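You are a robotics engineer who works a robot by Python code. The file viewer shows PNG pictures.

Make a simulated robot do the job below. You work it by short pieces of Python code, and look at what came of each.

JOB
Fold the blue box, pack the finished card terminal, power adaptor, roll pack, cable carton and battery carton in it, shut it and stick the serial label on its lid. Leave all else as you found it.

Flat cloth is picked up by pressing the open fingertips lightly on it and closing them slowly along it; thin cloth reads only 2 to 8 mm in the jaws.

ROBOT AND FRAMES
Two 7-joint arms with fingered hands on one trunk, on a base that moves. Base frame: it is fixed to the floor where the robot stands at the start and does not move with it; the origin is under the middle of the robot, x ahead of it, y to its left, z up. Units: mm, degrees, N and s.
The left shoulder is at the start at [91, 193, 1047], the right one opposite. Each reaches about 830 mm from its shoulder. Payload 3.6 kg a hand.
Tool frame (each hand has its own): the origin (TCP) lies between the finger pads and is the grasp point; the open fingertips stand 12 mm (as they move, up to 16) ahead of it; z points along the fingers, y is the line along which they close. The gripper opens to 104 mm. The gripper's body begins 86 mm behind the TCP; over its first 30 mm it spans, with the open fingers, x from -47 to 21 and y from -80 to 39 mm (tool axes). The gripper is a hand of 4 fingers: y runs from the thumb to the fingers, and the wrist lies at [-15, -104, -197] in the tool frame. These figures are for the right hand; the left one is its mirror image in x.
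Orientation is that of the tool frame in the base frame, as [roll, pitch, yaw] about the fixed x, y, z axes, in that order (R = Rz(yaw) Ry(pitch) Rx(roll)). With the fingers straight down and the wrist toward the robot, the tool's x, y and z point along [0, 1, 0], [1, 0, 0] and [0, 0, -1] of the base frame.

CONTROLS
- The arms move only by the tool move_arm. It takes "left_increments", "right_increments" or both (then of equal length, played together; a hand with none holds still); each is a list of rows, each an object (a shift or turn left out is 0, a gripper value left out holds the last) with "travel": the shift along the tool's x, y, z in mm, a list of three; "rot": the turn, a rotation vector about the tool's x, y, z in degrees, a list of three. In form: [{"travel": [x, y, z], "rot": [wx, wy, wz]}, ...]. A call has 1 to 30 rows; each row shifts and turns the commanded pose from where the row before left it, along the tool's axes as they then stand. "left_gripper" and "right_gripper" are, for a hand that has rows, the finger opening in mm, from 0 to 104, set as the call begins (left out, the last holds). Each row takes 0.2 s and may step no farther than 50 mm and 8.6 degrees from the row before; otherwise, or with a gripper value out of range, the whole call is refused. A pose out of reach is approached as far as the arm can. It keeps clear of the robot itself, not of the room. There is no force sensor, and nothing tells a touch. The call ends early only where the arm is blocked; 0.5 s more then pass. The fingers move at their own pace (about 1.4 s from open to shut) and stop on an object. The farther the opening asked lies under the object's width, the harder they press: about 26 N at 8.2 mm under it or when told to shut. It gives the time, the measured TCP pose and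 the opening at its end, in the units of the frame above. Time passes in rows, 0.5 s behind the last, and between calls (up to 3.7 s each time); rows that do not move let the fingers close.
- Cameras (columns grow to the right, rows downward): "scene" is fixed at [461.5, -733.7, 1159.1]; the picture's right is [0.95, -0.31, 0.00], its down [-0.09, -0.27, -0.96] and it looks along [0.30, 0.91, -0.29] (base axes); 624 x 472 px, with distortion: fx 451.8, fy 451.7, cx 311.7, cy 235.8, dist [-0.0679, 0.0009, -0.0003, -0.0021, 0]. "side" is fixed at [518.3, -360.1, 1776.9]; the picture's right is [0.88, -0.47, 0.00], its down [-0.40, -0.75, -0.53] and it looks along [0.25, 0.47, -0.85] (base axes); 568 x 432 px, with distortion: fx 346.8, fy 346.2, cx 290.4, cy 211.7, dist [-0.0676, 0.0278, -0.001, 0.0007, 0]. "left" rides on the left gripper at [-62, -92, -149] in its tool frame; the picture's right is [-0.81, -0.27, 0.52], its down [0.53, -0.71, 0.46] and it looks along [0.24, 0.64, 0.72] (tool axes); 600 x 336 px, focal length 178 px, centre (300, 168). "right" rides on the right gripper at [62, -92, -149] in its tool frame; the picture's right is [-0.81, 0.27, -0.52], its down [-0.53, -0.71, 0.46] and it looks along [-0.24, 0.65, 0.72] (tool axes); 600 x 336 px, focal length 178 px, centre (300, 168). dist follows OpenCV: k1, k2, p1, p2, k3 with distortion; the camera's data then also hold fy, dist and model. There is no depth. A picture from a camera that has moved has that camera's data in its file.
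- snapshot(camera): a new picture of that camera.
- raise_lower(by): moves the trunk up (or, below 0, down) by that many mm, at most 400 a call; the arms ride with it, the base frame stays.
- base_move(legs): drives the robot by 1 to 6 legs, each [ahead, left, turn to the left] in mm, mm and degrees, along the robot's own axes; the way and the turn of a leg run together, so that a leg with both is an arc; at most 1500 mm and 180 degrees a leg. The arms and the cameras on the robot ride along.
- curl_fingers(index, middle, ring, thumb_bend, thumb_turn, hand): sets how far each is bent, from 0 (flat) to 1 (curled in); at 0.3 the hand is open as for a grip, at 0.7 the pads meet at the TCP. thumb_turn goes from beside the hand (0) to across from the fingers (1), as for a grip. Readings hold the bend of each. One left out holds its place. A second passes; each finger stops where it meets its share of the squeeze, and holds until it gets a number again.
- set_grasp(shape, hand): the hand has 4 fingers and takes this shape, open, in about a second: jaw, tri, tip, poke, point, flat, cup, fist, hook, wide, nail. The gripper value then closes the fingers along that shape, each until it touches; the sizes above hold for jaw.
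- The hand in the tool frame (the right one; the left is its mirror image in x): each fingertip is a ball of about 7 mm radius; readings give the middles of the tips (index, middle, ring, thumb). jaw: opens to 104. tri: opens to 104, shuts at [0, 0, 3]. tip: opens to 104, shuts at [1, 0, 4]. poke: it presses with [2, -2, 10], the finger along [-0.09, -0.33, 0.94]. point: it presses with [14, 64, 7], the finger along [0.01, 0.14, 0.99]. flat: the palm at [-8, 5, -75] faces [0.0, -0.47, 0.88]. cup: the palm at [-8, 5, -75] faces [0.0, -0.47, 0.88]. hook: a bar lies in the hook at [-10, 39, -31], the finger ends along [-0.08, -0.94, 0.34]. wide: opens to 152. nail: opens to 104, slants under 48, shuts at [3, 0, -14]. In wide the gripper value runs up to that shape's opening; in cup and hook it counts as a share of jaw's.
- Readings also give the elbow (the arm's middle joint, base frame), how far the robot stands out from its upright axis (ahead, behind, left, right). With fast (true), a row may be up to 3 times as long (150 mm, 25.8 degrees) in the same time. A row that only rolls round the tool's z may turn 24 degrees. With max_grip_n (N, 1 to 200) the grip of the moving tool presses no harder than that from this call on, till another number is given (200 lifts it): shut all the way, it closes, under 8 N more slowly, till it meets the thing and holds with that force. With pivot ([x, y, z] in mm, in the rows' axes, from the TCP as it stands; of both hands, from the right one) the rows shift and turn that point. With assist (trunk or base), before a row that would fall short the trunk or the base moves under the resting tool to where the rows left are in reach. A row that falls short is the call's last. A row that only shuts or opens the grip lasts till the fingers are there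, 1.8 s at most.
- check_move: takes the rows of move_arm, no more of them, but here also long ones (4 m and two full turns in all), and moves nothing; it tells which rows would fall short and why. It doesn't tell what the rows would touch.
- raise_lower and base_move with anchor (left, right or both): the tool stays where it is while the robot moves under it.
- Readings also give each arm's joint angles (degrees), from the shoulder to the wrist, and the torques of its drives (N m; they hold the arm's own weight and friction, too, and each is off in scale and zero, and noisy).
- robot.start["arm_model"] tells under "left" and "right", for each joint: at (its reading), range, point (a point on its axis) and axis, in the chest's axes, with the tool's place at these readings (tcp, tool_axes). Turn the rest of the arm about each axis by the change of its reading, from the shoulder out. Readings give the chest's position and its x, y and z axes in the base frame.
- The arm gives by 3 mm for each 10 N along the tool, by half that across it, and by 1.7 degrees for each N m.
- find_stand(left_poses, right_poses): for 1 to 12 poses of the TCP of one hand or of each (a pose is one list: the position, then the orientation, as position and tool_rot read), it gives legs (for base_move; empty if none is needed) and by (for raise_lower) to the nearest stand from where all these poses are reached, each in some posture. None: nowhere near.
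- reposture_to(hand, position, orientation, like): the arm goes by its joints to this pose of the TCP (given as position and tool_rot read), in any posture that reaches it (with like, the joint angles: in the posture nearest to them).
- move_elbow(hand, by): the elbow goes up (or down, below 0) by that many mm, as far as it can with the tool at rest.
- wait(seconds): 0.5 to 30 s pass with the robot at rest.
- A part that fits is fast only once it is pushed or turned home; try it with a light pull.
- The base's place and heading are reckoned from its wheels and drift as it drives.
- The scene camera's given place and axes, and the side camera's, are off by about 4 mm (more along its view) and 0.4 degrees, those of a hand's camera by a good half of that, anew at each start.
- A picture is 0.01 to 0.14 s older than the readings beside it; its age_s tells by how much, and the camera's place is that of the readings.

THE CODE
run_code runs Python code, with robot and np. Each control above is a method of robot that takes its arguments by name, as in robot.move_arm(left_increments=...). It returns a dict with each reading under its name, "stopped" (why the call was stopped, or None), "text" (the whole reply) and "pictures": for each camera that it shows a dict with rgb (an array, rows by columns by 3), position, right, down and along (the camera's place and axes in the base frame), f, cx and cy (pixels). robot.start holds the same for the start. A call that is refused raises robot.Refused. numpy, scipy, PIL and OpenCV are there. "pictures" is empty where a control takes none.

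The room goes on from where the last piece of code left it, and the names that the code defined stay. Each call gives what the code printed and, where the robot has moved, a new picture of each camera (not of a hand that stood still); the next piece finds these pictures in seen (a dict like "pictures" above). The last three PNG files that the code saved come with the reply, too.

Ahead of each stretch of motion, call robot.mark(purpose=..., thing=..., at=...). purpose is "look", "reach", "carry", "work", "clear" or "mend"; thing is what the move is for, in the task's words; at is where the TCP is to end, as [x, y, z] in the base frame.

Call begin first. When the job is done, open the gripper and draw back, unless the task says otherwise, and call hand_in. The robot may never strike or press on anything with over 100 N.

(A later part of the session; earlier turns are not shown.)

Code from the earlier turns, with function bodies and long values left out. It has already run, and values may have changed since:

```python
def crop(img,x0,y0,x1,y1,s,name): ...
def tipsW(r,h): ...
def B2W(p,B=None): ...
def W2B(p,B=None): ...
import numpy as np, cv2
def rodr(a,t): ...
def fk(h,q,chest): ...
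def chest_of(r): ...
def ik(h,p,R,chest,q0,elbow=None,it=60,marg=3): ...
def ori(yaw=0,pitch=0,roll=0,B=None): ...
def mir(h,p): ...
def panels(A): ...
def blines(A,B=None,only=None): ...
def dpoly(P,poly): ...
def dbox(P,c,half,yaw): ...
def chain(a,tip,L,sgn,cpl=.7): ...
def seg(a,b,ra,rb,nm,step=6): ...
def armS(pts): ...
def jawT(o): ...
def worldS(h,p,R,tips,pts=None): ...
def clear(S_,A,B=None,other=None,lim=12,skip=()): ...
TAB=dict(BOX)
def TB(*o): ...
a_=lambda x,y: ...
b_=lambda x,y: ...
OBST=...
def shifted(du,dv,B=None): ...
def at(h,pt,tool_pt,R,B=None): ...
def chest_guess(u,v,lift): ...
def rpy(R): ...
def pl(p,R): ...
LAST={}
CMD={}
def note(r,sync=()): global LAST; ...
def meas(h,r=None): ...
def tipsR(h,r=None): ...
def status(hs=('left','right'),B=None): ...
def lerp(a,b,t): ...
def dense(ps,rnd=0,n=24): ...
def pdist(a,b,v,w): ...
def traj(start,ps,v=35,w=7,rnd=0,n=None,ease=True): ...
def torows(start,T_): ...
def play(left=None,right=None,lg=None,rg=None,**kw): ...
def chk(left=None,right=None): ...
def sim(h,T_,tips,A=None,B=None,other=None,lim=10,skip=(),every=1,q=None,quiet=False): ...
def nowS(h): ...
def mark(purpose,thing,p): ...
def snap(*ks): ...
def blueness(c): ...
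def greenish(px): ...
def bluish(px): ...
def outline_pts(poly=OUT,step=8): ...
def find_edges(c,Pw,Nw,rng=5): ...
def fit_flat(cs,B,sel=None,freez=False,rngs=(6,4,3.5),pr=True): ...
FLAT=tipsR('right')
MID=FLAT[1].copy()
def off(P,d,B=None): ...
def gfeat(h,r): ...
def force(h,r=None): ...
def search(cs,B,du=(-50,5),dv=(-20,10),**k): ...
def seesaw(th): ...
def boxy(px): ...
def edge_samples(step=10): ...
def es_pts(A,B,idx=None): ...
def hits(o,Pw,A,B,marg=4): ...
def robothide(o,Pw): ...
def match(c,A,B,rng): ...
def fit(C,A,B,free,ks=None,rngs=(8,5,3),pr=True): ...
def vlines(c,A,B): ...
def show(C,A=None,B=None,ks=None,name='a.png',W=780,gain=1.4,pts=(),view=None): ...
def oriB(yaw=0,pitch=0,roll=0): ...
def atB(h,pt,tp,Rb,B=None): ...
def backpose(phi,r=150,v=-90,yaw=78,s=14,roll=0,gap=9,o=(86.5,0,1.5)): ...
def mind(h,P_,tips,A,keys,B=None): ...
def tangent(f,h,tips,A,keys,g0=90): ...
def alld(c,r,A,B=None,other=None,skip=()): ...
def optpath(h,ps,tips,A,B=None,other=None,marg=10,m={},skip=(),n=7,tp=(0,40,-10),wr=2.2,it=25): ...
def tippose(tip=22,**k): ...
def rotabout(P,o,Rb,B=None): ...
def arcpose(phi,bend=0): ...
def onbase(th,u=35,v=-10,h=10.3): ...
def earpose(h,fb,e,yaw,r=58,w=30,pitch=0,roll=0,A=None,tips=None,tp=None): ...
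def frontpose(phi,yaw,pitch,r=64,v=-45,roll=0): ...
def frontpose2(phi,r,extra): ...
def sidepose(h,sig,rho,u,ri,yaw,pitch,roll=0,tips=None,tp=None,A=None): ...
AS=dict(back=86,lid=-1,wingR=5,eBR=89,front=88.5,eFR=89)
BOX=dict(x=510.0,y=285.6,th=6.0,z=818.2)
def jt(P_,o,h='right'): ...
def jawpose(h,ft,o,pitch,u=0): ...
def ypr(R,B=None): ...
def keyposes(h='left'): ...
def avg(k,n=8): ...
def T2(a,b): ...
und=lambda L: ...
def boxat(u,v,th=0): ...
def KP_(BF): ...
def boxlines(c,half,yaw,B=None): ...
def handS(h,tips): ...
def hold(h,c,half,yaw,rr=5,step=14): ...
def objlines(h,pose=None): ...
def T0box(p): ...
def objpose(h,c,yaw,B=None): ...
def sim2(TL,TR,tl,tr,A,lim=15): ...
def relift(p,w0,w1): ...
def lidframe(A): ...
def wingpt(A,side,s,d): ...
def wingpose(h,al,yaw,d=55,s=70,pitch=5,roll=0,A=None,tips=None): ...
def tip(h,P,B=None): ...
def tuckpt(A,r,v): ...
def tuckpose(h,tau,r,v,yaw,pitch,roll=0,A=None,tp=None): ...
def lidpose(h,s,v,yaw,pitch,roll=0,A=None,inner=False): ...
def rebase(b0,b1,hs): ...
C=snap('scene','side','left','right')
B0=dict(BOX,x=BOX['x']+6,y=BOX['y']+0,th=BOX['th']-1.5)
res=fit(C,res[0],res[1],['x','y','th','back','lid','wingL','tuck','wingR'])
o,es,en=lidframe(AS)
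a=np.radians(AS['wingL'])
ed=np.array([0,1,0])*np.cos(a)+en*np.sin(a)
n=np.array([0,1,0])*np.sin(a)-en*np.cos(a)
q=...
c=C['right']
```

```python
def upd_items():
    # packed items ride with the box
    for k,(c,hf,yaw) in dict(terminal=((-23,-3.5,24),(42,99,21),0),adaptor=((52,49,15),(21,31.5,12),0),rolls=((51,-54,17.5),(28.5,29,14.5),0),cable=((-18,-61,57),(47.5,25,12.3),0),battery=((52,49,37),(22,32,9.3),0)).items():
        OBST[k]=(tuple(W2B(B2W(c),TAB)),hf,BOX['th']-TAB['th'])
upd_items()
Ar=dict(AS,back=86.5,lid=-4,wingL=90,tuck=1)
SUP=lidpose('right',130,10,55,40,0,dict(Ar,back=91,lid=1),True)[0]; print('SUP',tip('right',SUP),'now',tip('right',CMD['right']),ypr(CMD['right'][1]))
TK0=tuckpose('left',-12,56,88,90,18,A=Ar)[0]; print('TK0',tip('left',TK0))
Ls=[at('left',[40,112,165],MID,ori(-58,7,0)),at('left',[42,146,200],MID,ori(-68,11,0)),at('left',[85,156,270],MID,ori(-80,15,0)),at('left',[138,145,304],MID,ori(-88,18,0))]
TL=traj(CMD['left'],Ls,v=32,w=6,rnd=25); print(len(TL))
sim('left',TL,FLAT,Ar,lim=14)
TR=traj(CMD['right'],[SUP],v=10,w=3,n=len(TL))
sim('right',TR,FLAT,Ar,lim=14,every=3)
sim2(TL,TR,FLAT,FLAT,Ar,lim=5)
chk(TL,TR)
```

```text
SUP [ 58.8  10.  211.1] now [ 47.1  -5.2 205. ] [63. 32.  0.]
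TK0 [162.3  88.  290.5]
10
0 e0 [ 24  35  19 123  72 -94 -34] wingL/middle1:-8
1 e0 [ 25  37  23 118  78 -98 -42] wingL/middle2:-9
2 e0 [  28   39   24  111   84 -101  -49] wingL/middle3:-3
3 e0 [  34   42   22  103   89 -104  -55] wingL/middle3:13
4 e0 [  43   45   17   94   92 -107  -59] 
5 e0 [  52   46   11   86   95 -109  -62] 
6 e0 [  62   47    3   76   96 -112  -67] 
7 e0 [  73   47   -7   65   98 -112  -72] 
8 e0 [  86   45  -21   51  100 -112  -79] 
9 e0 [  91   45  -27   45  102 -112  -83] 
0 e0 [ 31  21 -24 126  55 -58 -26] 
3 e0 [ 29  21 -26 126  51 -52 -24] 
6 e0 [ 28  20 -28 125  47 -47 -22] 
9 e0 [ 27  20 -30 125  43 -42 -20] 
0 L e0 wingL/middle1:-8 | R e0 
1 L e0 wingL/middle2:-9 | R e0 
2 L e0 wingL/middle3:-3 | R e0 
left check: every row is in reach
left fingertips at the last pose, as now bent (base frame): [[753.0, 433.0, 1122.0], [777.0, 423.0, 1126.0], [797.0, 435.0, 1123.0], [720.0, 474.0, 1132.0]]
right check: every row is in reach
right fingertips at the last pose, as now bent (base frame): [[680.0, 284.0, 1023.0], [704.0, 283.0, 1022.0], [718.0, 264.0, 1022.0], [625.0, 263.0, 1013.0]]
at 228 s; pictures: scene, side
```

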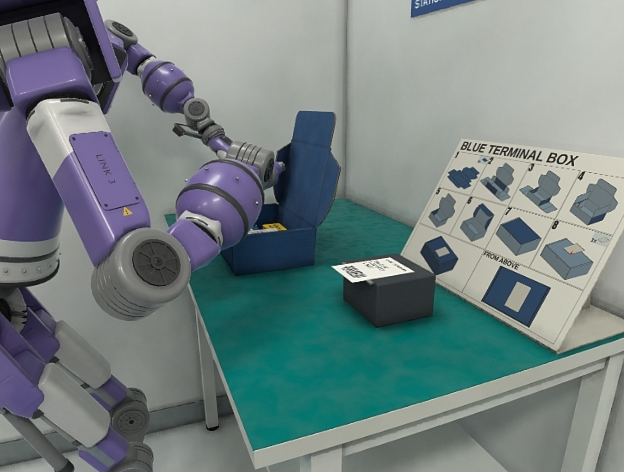

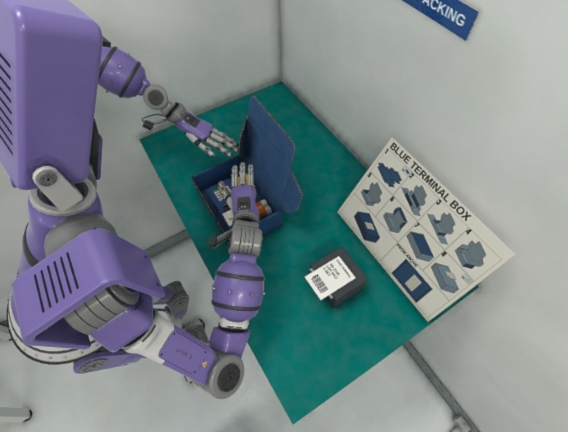

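```python
Ls=[at('left',[40,112,165],MID,ori(-56,7,0)),at('left',[42,143,200],MID,ori(-62,11,0)),at('left',[85,146,262],MID,ori(-68,15,0)),at('left',[140,138,296],MID,ori(-75,18,0))]
TL=traj(CMD['left'],Ls,v=32,w=6,rnd=25); print(len(TL))
sim('left',TL,FLAT,Ar,lim=16)
TR=traj(CMD['right'],[SUP],v=10,w=3,n=len(TL))
for P in TL[-4:]: print('wrist TAB',W2B(P[0]+P[1]@mir('left',[-15,-104,-197]),TAB).round())
mark('reach','tuck flap of the blue box lid',TL[-1])
r=play(left=TL,right=TR); print(r['stopped']); status()
C=snap('scene','side','left','right')
res=fit(C,Ar,BOX,['x','y','th','back','lid','wingL','tuck','wingR'])
res=fit(C,res[0],res[1],['x','y','th','back','lid','wingL','tuck','wingR'])
show(C,res[0],res[1])
```

```text
9
0 e0 [ 35  91 -31 123 102 -34 -31] wingL/middle2:-9
1 e0 [ 76  94 -71 118 119 -38 -52] wingL/middle3:-8
2 e0 [105  94 -96 111 128 -47 -64] wingL/middle3:5
3 e0 [ 117   91 -104  105  133  -54  -69] wingL/middle3:14
4 e0 [105  88 -89  99 136 -59 -71] 
5 e0 [ 66  80 -40  93 130 -69 -67] 
6 e0 [  57   47    6   84   96 -104  -57] 
7 e0 [  67   46   -1   75   96 -105  -61] 
8 e0 [  70   45   -4   71   96 -105  -63] 
wrist TAB [ -6. 344. 378.]
wrist TAB [ 26. 348. 387.]
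wrist TAB [ 59. 350. 396.]
wrist TAB [ 71. 351. 399.]
None
left tcp [103.9 229.3 243.5] meas-cmd [-1.5  2.1 -1.8] rot [-0.1 -0.  -0. ] flat open 96.2 bend [0.0, 0.0, 0.0, 0.7, 0.0]
   tips [[113.8, 145.4, 296.2], [139.1, 138.8, 294.4], [156.9, 155.5, 296.1], [75.9, 180.0, 306.4]] tool [[12.2, 95.8, -24.1], [-10.6, 107.5, -18.4], [-32.1, 97.1, -23.6], [39.8, 57.9, -47.2]]
   q [ 74  56 -24  70 112 -93 -67] tq [13.27, 7.29, 7.06, 2.96, 1.1, 0.54, 0.37] elbow [-201.8  309.4  313.1]
right tcp [  7.3 -37.9 126.9] meas-cmd [-3.4  2.8 -1.6] rot [0.1 0.4 0.2] flat open 0.0 bend [0.0, 0.0, 0.0, 0.32, 0.0]
   tips [[31.4, 16.4, 207.0], [56.4, 12.2, 209.2], [69.0, -6.9, 208.3], [-17.8, -4.3, 199.5]] tool [[11.8, 96.1, -24.1], [-11.1, 105.9, -19.0], [-32.4, 98.9, -23.9], [40.3, 56.5, -47.1]]
   q [ 28  23 -34 124  41 -39 -15] tq [5.75, 0.17, 3.21, 4.91, 0.03, 0.91, 0.01] elbow [-306.3 -433.4  115.6]
t 230.1 chest [-381.7 -136.1  414.1] bow 22.7 base [248.1, 137.3, 3.9]
x=651.3(0.2) y=266.9(0.3) th=4.3(0.1) back=84.6(0.5) lid=-1.5(0.8) wingL=100.6(0.8) tuck=2.8(1.0) wingR=5.8(0.7) n [271, 322, 322, 195] med 0.80
x=651.3(0.2) y=267.0(0.3) th=4.2(0.1) back=84.5(0.6) lid=-1.4(0.9) wingL=100.5(0.9) tuck=3.0(1.0) wingR=5.9(0.7) n [271, 319, 321, 198] med 0.81
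at 230 s; pictures: scene, right, left, side, a.png
```

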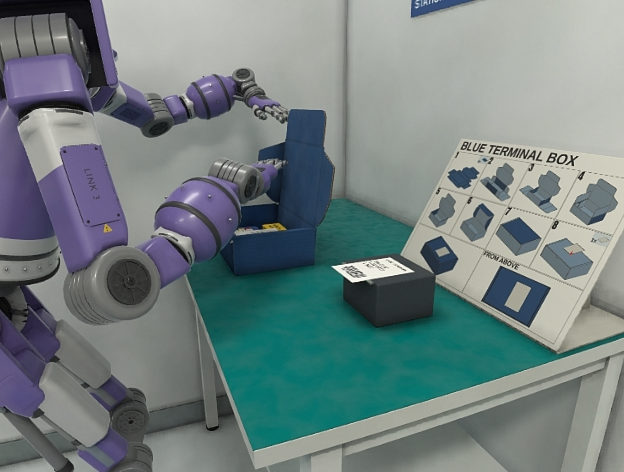

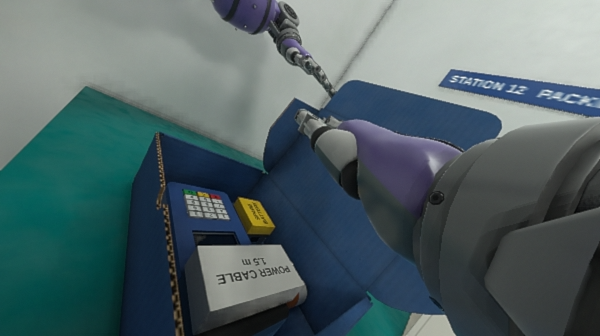

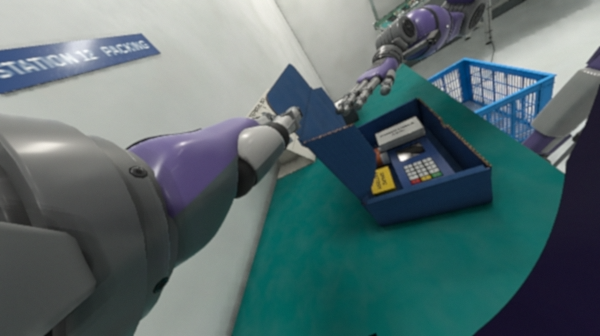

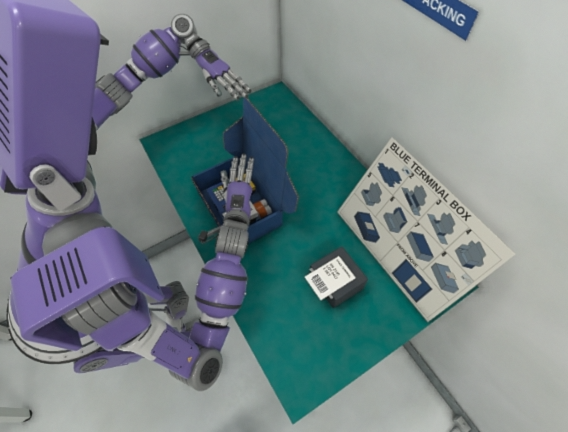

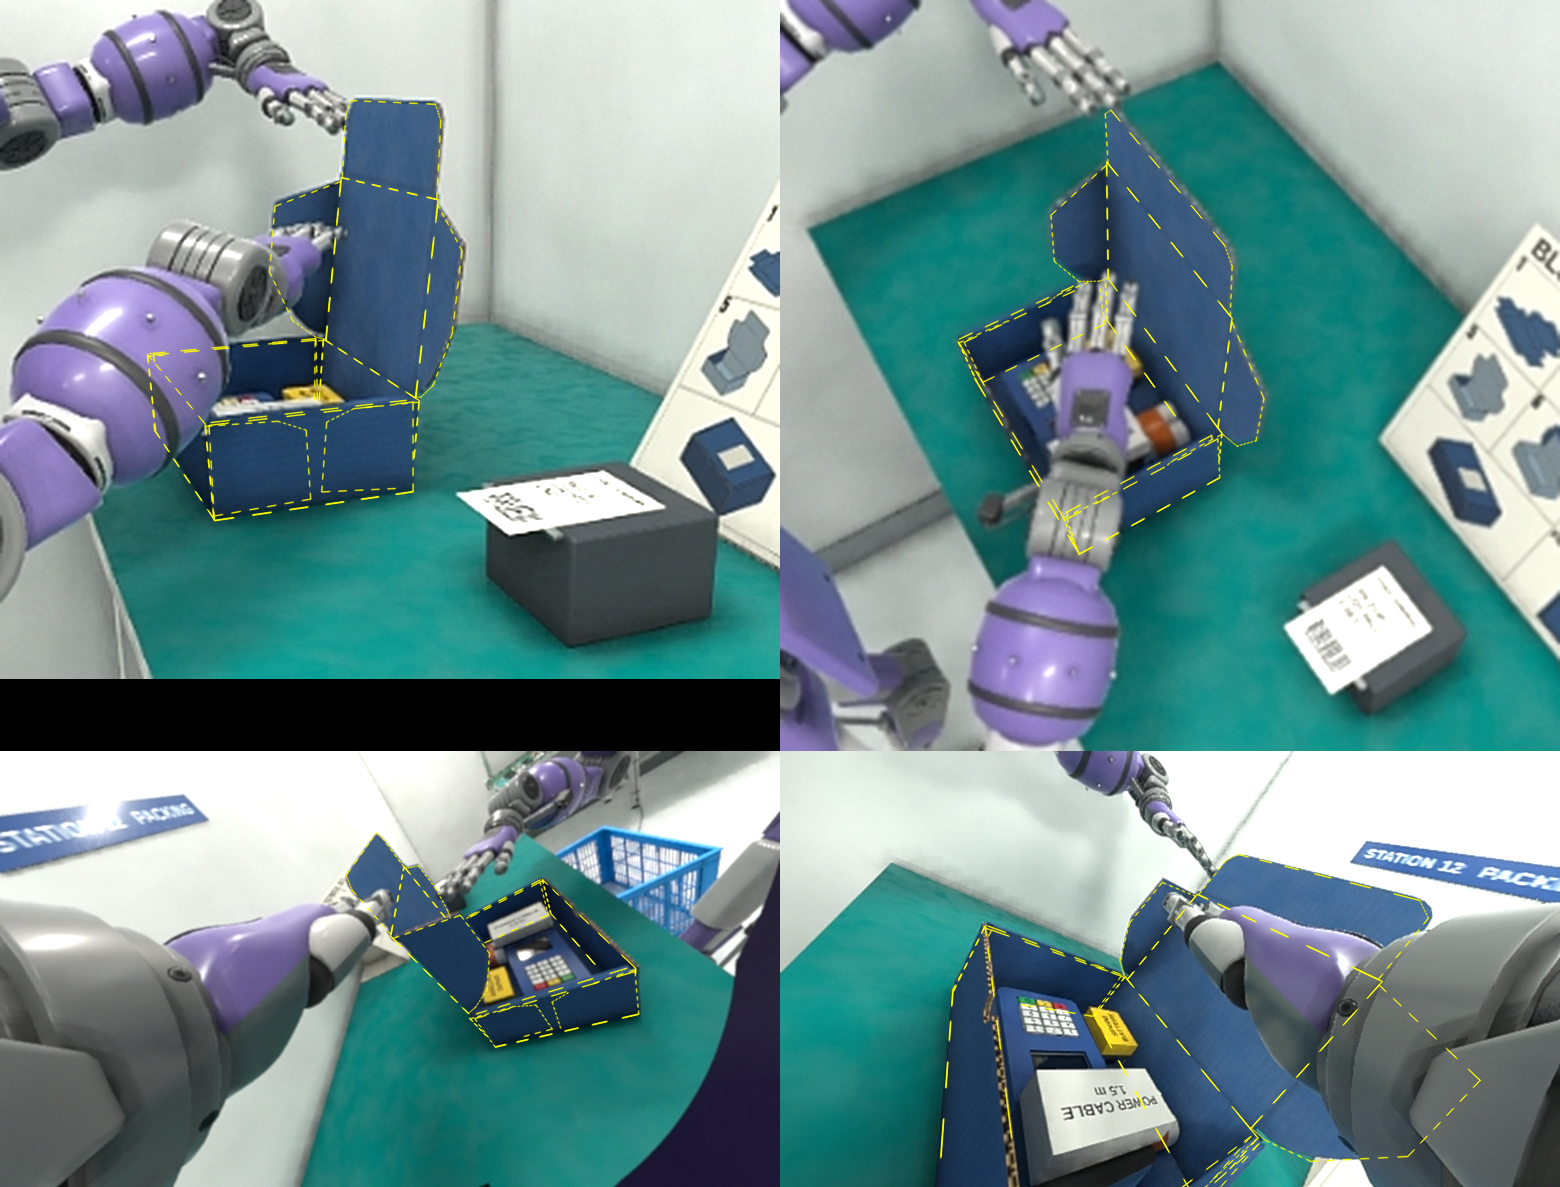

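```python
BOX.update({k:float(res[1][k]) for k in('x','y','th')}); upd_items()
AS.update(back=85,lid=-1.7,wingL=100,tuck=3,wingR=6)
c=C['right']; crop(c['rgb'],110,110,290,336,4,'/tmp/c3.png')
c=C['left']; crop(c['rgb'],340,80,510,235,6,'/tmp/c1.png')
```

```text
at 230 s; pictures: c3.png, c1.png
```

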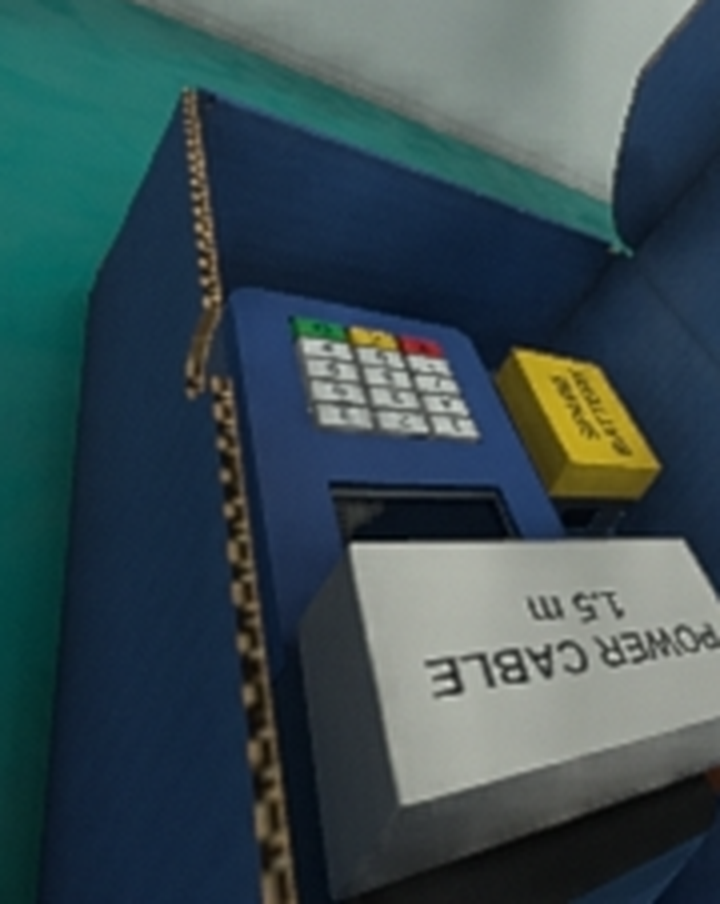

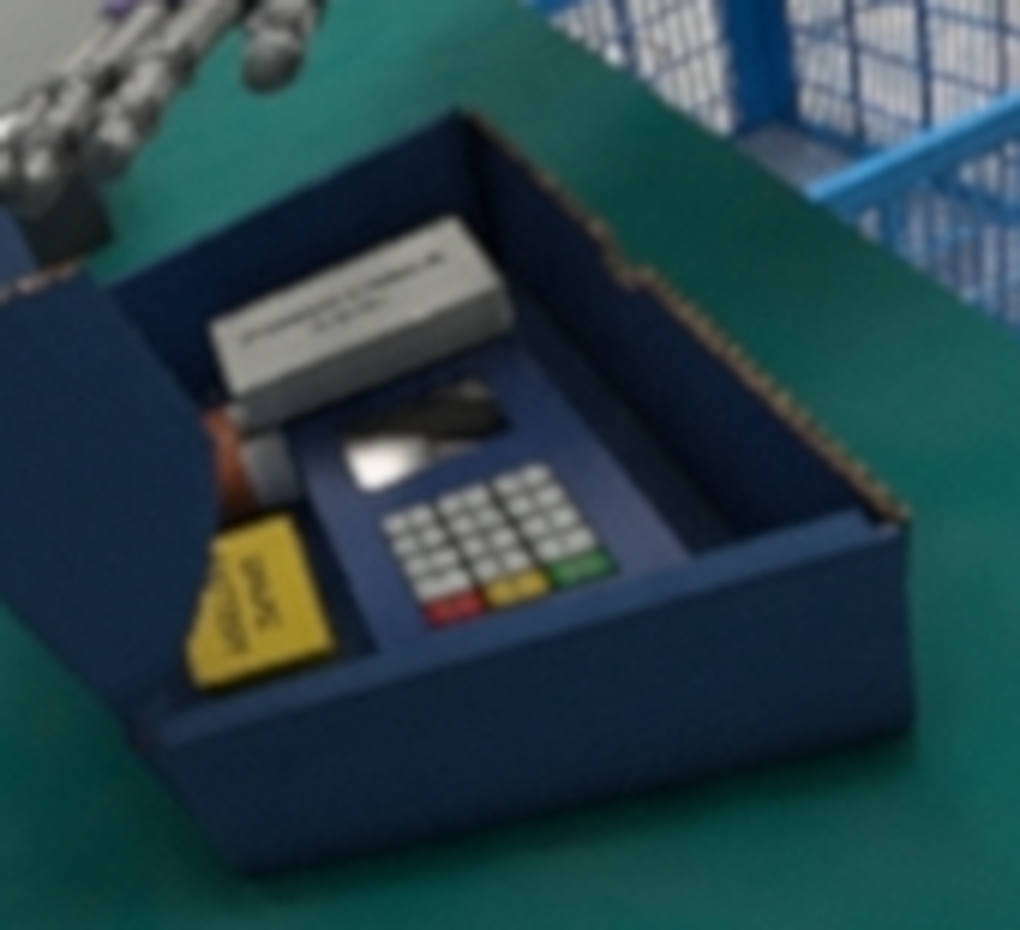

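```python
print('R tip',tip('right',CMD['right']))
As=dict(AS,back=91,lid=2.5)
print(lidpose('right',130,10,55,40,0,As,True)[0][0]-CMD['right'][0])
TKa=tuckpose('left',-6,57,134,86,18,A=AS)[0]; 
TKb=tuckpose('left',-5,57,86,88,18,A=AS)[0]
pre=at('left',[tip('left',TKb)[0]+2,130,tip('left',TKb)[2]],MID,ori(-85,18,0))
print(tip('left',CMD['left']),tip('left',pre),tip('left',TKb))
Ls=[];Aseq=[]
for tau,r_,v_,yaw,pit in[(2,57,85,88,18),(25,57,84,85,16),(48,55,81,80,14),(70,52,77,74,12),(92,52,73,68,12)]:
    P,Aw,dd=tuckpose('left',tau,r_,v_,yaw,pit,A=As); Ls.append(P); Aseq.append(Aw)
    o,es,en=lidframe(Aw); t=np.radians(tau); et=es*np.cos(t)+en*np.sin(t); nn=es*np.sin(t)-en*np.cos(t)
    print(tau,tip('left',P),dd[1:],[ (round(float((q:=W2B(P[0]+P[1]@mir('left',f))-o-es*168)@et)),round(float(q[1])),round(float(q@nn))) for f in FLAT])
    print('   ',clear(worldS('left',P[0],P[1],FLAT),Aw,None,worldS('right',*CMD['right'],FLAT),15))
T1=traj(CMD['left'],[pre,TKb],v=20,w=5,rnd=10)
T2=traj(T1[-1],Ls,v=18,w=5,rnd=10)
print(len(T1),len(T2))
sim('left',T1,FLAT,AS,lim=16)
chk(T1+T2,None)
```

```text
R tip [ 56.6   9.2 211.1]
[-0.9  0.5 -0.7]
[138.3 136.9 296. ] [158.9 130.  297.7] [156.9  86.  297.7]
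2 [100.2  85.  309.4] ('tuck', np.str_('index2')) [(59, 97, 9), (57, 85, 31), (57, 95, 53), (73, 139, -21)]
    tuck/index2:0
25 [ 72.8  84.  313.5] ('tuck', np.str_('index3')) [(68, 95, 9), (57, 84, 29), (49, 95, 49), (95, 135, -14)]
    tuck/index3:0
48 [ 46.2  81.  302. ] ('tuck', np.str_('index3')) [(74, 90, 9), (55, 81, 23), (41, 94, 38), (111, 126, -2)]
    tuck/index3:0
70 [ 29.2  77.  278.8] ('tuck', np.str_('index3')) [(75, 84, 9), (52, 77, 15), (35, 91, 24), (118, 115, 13)]
    tuck/index3:0
92 [ 22.2  73.  253.5] ('tuck', np.str_('middle3')) [(77, 77, 12), (52, 73, 9), (34, 89, 11), (118, 104, 32)]
    tuck/middle3:0
6 12
0 e0 [  73   45   -7   66   96 -106  -67] 
1 e0 [  81   42  -13   56   95 -109  -74] 
2 e0 [  88   40  -18   46   93 -111  -80] 
3 e0 [  87   38  -18   48   94 -110  -79] tuck/index3:11
4 e0 [  86   37  -18   50   94 -110  -77] tuck/index2:9
5 e0 [  86   37  -18   51   94 -110  -77] tuck/index2:8
left check: every row is in reach
left fingertips at the last pose, as now bent (base frame): [[643.0, 344.0, 1073.0], [669.0, 344.0, 1070.0], [683.0, 362.0, 1073.0], [599.0, 370.0, 1087.0]]
at 230 s; pictures: scene, side
```

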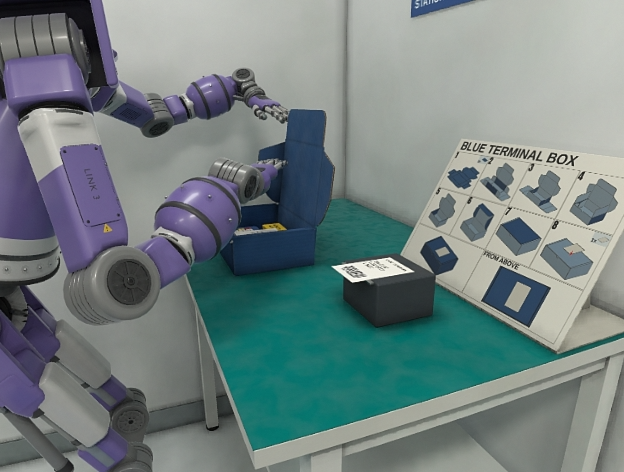

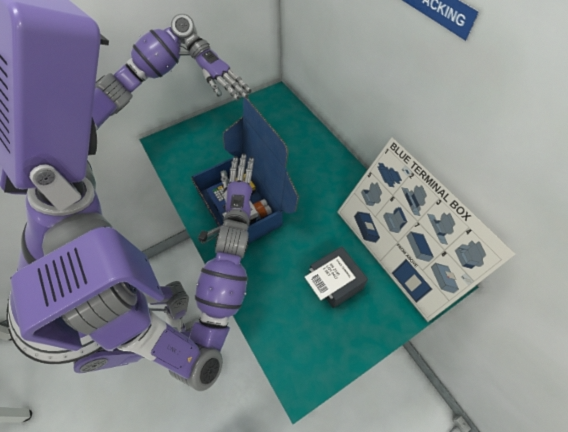

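```python
Ls=[]
for tau,r_,v_,yaw,pit in[(2,57,85,88,18),(25,53,84,85,16),(48,48,81,80,14),(70,46,77,74,12),(93,48,73,68,12)]:
    P,Aw,dd=tuckpose('left',tau,r_,v_,yaw,pit,A=As); Ls.append(P)
T2=traj(T1[-1],Ls,v=17,w=5,rnd=10)
mark('reach','tuck flap of the blue box lid',T1[-1])
TL=T1+T2; print(len(TL))
mark('work','tuck flap of the blue box lid',TL[-1])
r=play(left=TL); print(r['stopped']); status()
C=snap('scene','side','left','right')
res=fit(C,dict(As,tuck=88),BOX,['x','y','th','back','lid','wingL','tuck','wingR'])
res=fit(C,res[0],res[1],['x','y','th','back','lid','wingL','tuck','wingR'])
show(C,res[0],res[1])
```

```text
19
None
left tcp [-19.4 162.1 213.6] meas-cmd [1.4 0.3 1. ] rot [-0.8  0.1  0.5] flat open 96.2 bend [0.02, 0.0, 0.0, 0.7, 0.0]
   tips [[-1.2, 75.6, 256.6], [28.0, 73.8, 258.1], [45.5, 91.3, 259.4], [-38.2, 104.4, 272.7]] tool [[16.5, 94.2, -22.7], [-9.8, 107.1, -21.6], [-32.7, 98.1, -25.1], [39.8, 57.9, -47.2]]
   q [ 31  94 -16 117 132 -49 -60] tq [6.08, 10.81, 5.64, 0.16, 0.03, -0.44, 0.17] elbow [-335.6  369.9  422.1]
right tcp [  3.1 -37.4 125.7] meas-cmd [-5.1  3.9 -2.8] rot [-0.3 -0.1  1.1] flat open 0.0 bend [0.0, 0.0, 0.0, 0.32, 0.0]
   tips [[25.8, 17.8, 205.7], [50.8, 13.8, 208.1], [65.0, -7.0, 206.9], [-23.1, -3.6, 197.8]] tool [[11.8, 96.1, -24.1], [-11.1, 105.9, -19.0], [-34.5, 97.9, -23.9], [40.3, 56.5, -47.1]]
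   q [ 28  23 -34 124  42 -38 -16] tq [7.65, -0.19, 5.97, 4.19, -0.42, 1.63, 0.32] elbow [-310.6 -433.5  117. ]
t 234.9 chest [-381.2 -135.9  414.4] bow 22.5 base [248.1, 137.3, 3.9]
x=650.7(0.2) y=266.2(0.2) th=4.7(0.1) back=90.7(0.7) lid=3.5(1.0) wingL=101.3(1.1) tuck=86.0(0.4) wingR=6.4(0.7) n [262, 316, 330, 145] med 1.05
x=650.7(0.2) y=266.2(0.2) th=4.7(0.1) back=90.9(0.6) lid=3.2(1.0) wingL=101.1(1.1) tuck=86.1(0.4) wingR=6.2(0.7) n [261, 316, 328, 145] med 1.04
at 235 s; pictures: scene, left, side, a.png
```

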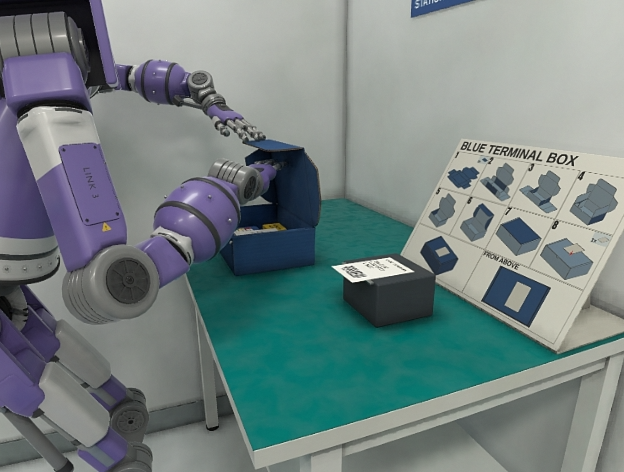

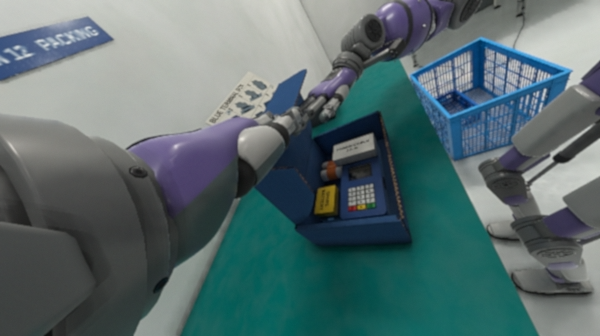

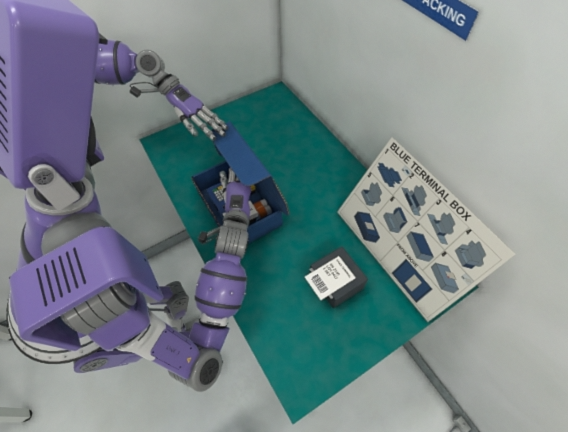

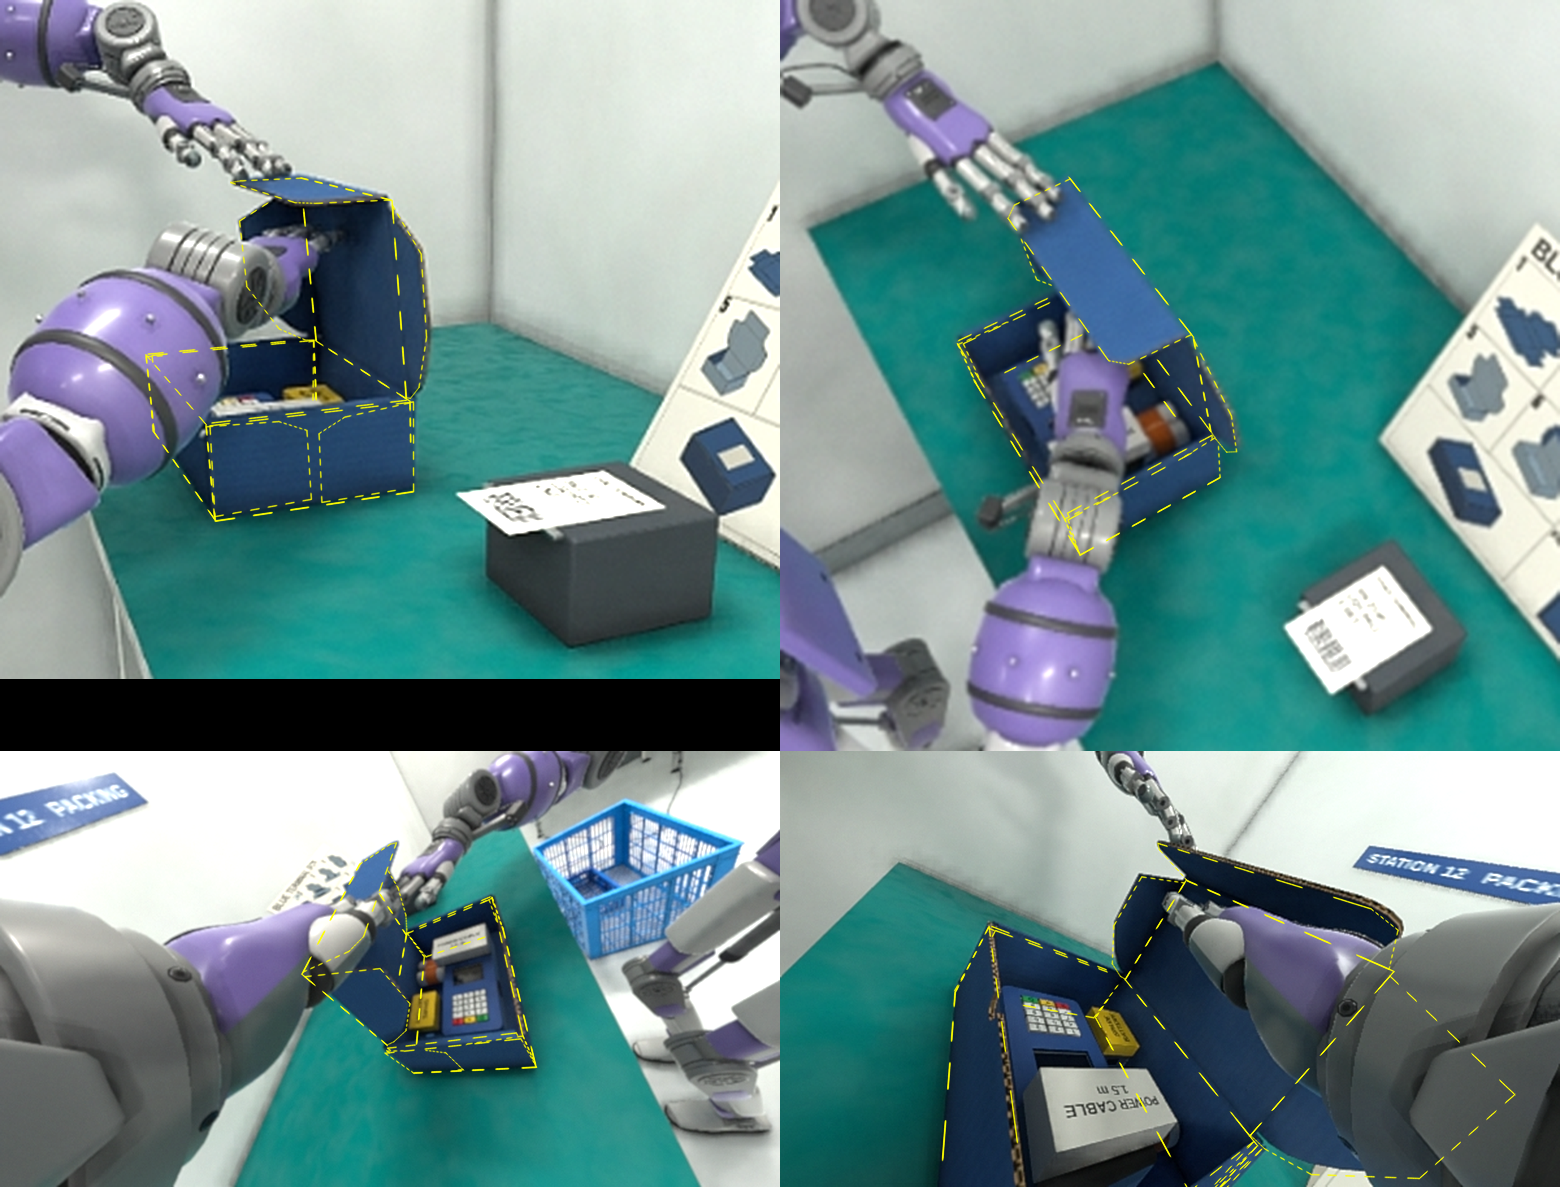

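```python
BOX.update({k:float(res[1][k]) for k in('x','y','th')}); upd_items()
AS.update(back=91,lid=3.3,wingL=101,tuck=86,wingR=6)
A2=dict(AS,lid=4.5)
def wtips(h,P,A,tips=FLAT):
    sg=1 if h=='left' else -1; o,es,en=lidframe(A); a=np.radians(A['wing'+('L' if sg>0 else 'R')]); ev=np.array([0,sg,0.])
    ed=ev*np.cos(a)+en*np.sin(a); n=ev*np.sin(a)-en*np.cos(a); out=[]
    for f in tips:
        q=W2B(P[0]+P[1]@mir(h,f))-o-ev*121; out.append((round(float(q@es)),round(float(q@ed)),round(float(q@n))))
    return out
def ttips(h,P,A,tips=FLAT):
    o,es,en=lidframe(A); t=np.radians(A['tuck']); et=es*np.cos(t)+en*np.sin(t); nn=es*np.sin(t)-en*np.cos(t); out=[]
    for f in tips:
        q=W2B(P[0]+P[1]@mir(h,f))-o-es*168; out.append((round(float(q@et)),round(float(q[1])),round(float(q@nn))))
    return out
Ws=[];WA=[]
for al,yaw,d_,s_ in[(-8,88,42,88),(8,88,42,88),(32,86,39,88),(55,83,39,88),(76,80,43,89),(98,78,50,90)]:
    P,Aw,dd=wingpose('right',al,yaw,d_,s_,pitch=8,A=A2); Ws.append(P); WA.append(Aw); print(al,tip('right',P),dd[1:],wtips('right',P,Aw))
t0=tip('right',Ws[0])
seed=[at('right',[22,-35,203],MID,ori(60,36,0)),at('right',[22,-140,190],MID,ori(72,24,0)),at('right',[45,-212,178],MID,ori(82,14,0)),at('right',[t0[0]-2,-210,t0[2]+2],MID,ori(88,8,0)),Ws[0]]
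T1=traj(CMD['right'],seed,v=38,w=7,rnd=22); print(len(T1))
sim('right',T1,FLAT,A2,lim=18,other=worldS('left',*CMD['left'],FLAT))
T2=traj(T1[-1],Ws[1:],v=16,w=5,rnd=8); print(len(T2))
chk(None,T1+T2)
```

```text
-8 [ 116.7 -157.8  173.4] ('wingR', np.str_('index2')) [(92, 51, 12), (88, 42, 35), (90, 54, 55), (114, 86, -23)]
8 [  99.  -166.6  171.7] ('wingR', np.str_('index3')) [(92, 57, 9), (88, 42, 29), (90, 48, 52), (114, 100, -15)]
32 [  74.3 -165.5  169.4] ('wingR', np.str_('index3')) [(92, 60, 9), (88, 39, 22), (90, 36, 45), (114, 109, 3)]
55 [  52.6 -154.4  167.3] ('wingR', np.str_('index3')) [(92, 63, 9), (88, 39, 14), (90, 28, 35), (114, 111, 20)]
76 [  37.2 -140.   166.8] ('wingR', np.str_('middle3')) [(93, 68, 12), (89, 43, 9), (91, 26, 26), (115, 109, 37)]
98 [  26.  -122.8  166.7] ('wingR', np.str_('middle3')) [(94, 72, 20), (90, 50, 9), (92, 28, 19), (117, 103, 58)]
12
0 e0 [ 25  22 -27 126  48 -44 -24] lid/ring3:4
1 e0 [ 21  25 -21 129  58 -49 -31] 
2 e0 [ 21  26 -13 128  67 -57 -36] 
3 e0 [ 23  28  -7 126  75 -66 -41] 
4 e0 [ 25  29  -2 123  80 -75 -45] 
5 e0 [ 29  31   1 117  84 -83 -48] wingR/ring3:16
6 e0 [ 35  33   2 110  86 -91 -53] wingR/ring3:4
7 e0 [ 42  34   0 102  87 -98 -58] wingR/middle3:17
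8 e0 [  52   33   -6   92   85 -101  -62] wingR/middle3:12
9 e0 [  62   31  -12   81   82 -102  -66] 
10 e0 [  64   28  -15   81   80 -101  -64] wingR/index3:16
11 e0 [  64   27  -16   82   79 -100  -63] wingR/thumb3:8
10
right check: every row is in reach
right fingertips at the last pose, as now bent (base frame): [[661.0, 141.0, 988.0], [685.0, 148.0, 983.0], [708.0, 137.0, 987.0], [628.0, 103.0, 1004.0]]
at 235 s; pictures: scene, side
```

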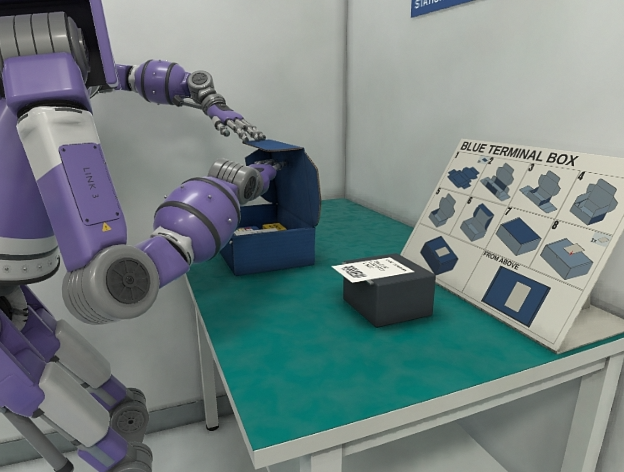

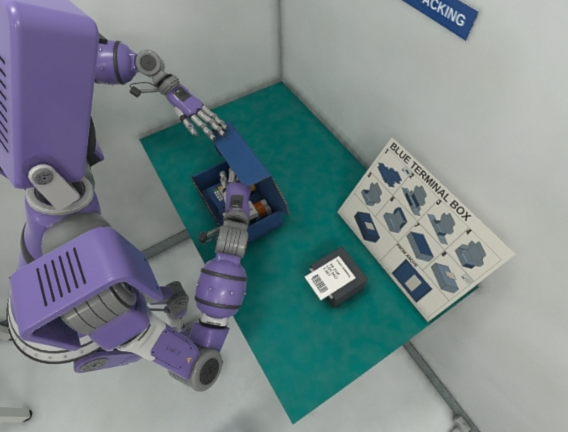

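```python
W0=wingpose('right',-7,88,47,88,pitch=8,A=A2)[0]; t0=tip('right',W0); print(t0)
seed=[at('right',[24,-40,202],MID,ori(62,35,0)),at('right',[16,-150,190],MID,ori(74,22,0)),at('right',[34,-222,178],MID,ori(82,14,0)),at('right',[t0[0]+2,-220,t0[2]+2],MID,ori(88,8,0)),W0]
T1=traj(CMD['right'],seed,v=36,w=7,rnd=22); print(len(T1))
sim('right',T1,FLAT,A2,lim=18,other=worldS('left',*CMD['left'],FLAT))
mark('reach','right wing of the blue box lid',T1[-1])
r=play(right=T1); print(r['stopped']); status()
C=snap('scene','side','left','right')
res=fit(C,A2,BOX,['x','y','th','back','lid','wingL','tuck','wingR'])
res=fit(C,res[0],res[1],['x','y','th','back','lid','wingL','tuck','wingR'])
show(C,res[0],res[1])
```

```text
[ 115.5 -163.6  173.3]
13
0 e0 [ 25  21 -27 126  49 -44 -24] lid/ring3:2
1 e0 [ 23  24 -21 127  60 -51 -32] 
2 e0 [ 22  26 -14 128  68 -59 -37] 
3 e0 [ 24  28  -8 126  75 -67 -41] 
4 e0 [ 26  29  -2 123  80 -75 -44] 
5 e0 [ 28  31   1 120  84 -83 -47] 
6 e0 [ 33  33   3 114  87 -90 -51] wingR/ring3:16
7 e0 [ 37  34   4 107  88 -96 -56] 
8 e0 [  46   35    0   98   87 -101  -60] 
9 e0 [  55   34   -7   88   84 -102  -64] 
10 e0 [  64   31  -12   78   81 -103  -68] 
11 e0 [  64   28  -15   81   80 -101  -64] wingR/index3:16
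12 e0 [  64   27  -16   82   79 -100  -63] wingR/thumb3:14
None
left tcp [-19.  162.9 213.9] meas-cmd [-0.2  0.3  1.3] rot [-0.6 -0.  -0.1] flat open 0.0 bend [0.0, 0.0, 0.0, 0.7, 0.0]
   tips [[2.0, 75.9, 258.5], [27.6, 75.0, 258.6], [44.7, 90.9, 258.9], [-39.1, 105.5, 272.7]] tool [[12.3, 96.3, -24.1], [-11.2, 106.3, -22.1], [-32.9, 97.9, -24.3], [39.8, 57.9, -47.2]]
   q [ 31  94 -16 117 132 -49 -61] tq [6.63, 11.32, 6.25, -0.81, 0.24, 0.26, 0.32] elbow [-335.6  369.9  422.1]
right tcp [  99.7 -262.   136.1] meas-cmd [-1.9  3.6 -3.8] rot [-0.1  0.3  0.2] flat open 0.0 bend [0.0, 0.0, 0.0, 0.32, 0.0]
   tips [[91.0, -169.8, 173.2], [114.2, -160.1, 169.4], [134.5, -171.1, 173.4], [61.3, -211.2, 190.7]] tool [[11.8, 96.1, -24.1], [-11.1, 105.9, -19.0], [-31.7, 96.2, -24.5], [40.3, 56.5, -47.1]]
   q [ 71  40 -37  82  96 -85 -62] tq [13.38, 3.97, 6.15, 1.88, 0.66, 0.26, 0.06] elbow [-163.  -516.3  254.5]
t 238.0 chest [-381.6 -135.5  414.8] bow 22.6 base [248.1, 137.3, 3.9]
x=652.3(0.3) y=266.4(0.2) th=4.2(0.1) back=90.4(0.4) lid=5.4(0.6) wingL=97.6(1.4) tuck=84.5(0.6) wingR=6.1(0.6) n [213, 403, 327, 391] med 0.88
x=652.3(0.3) y=266.4(0.2) th=4.2(0.1) back=90.4(0.4) lid=5.4(0.6) wingL=97.8(1.7) tuck=84.3(0.6) wingR=6.3(0.7) n [214, 402, 325, 389] med 0.86
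at 238 s; pictures: scene, right, left, side, a.png
```

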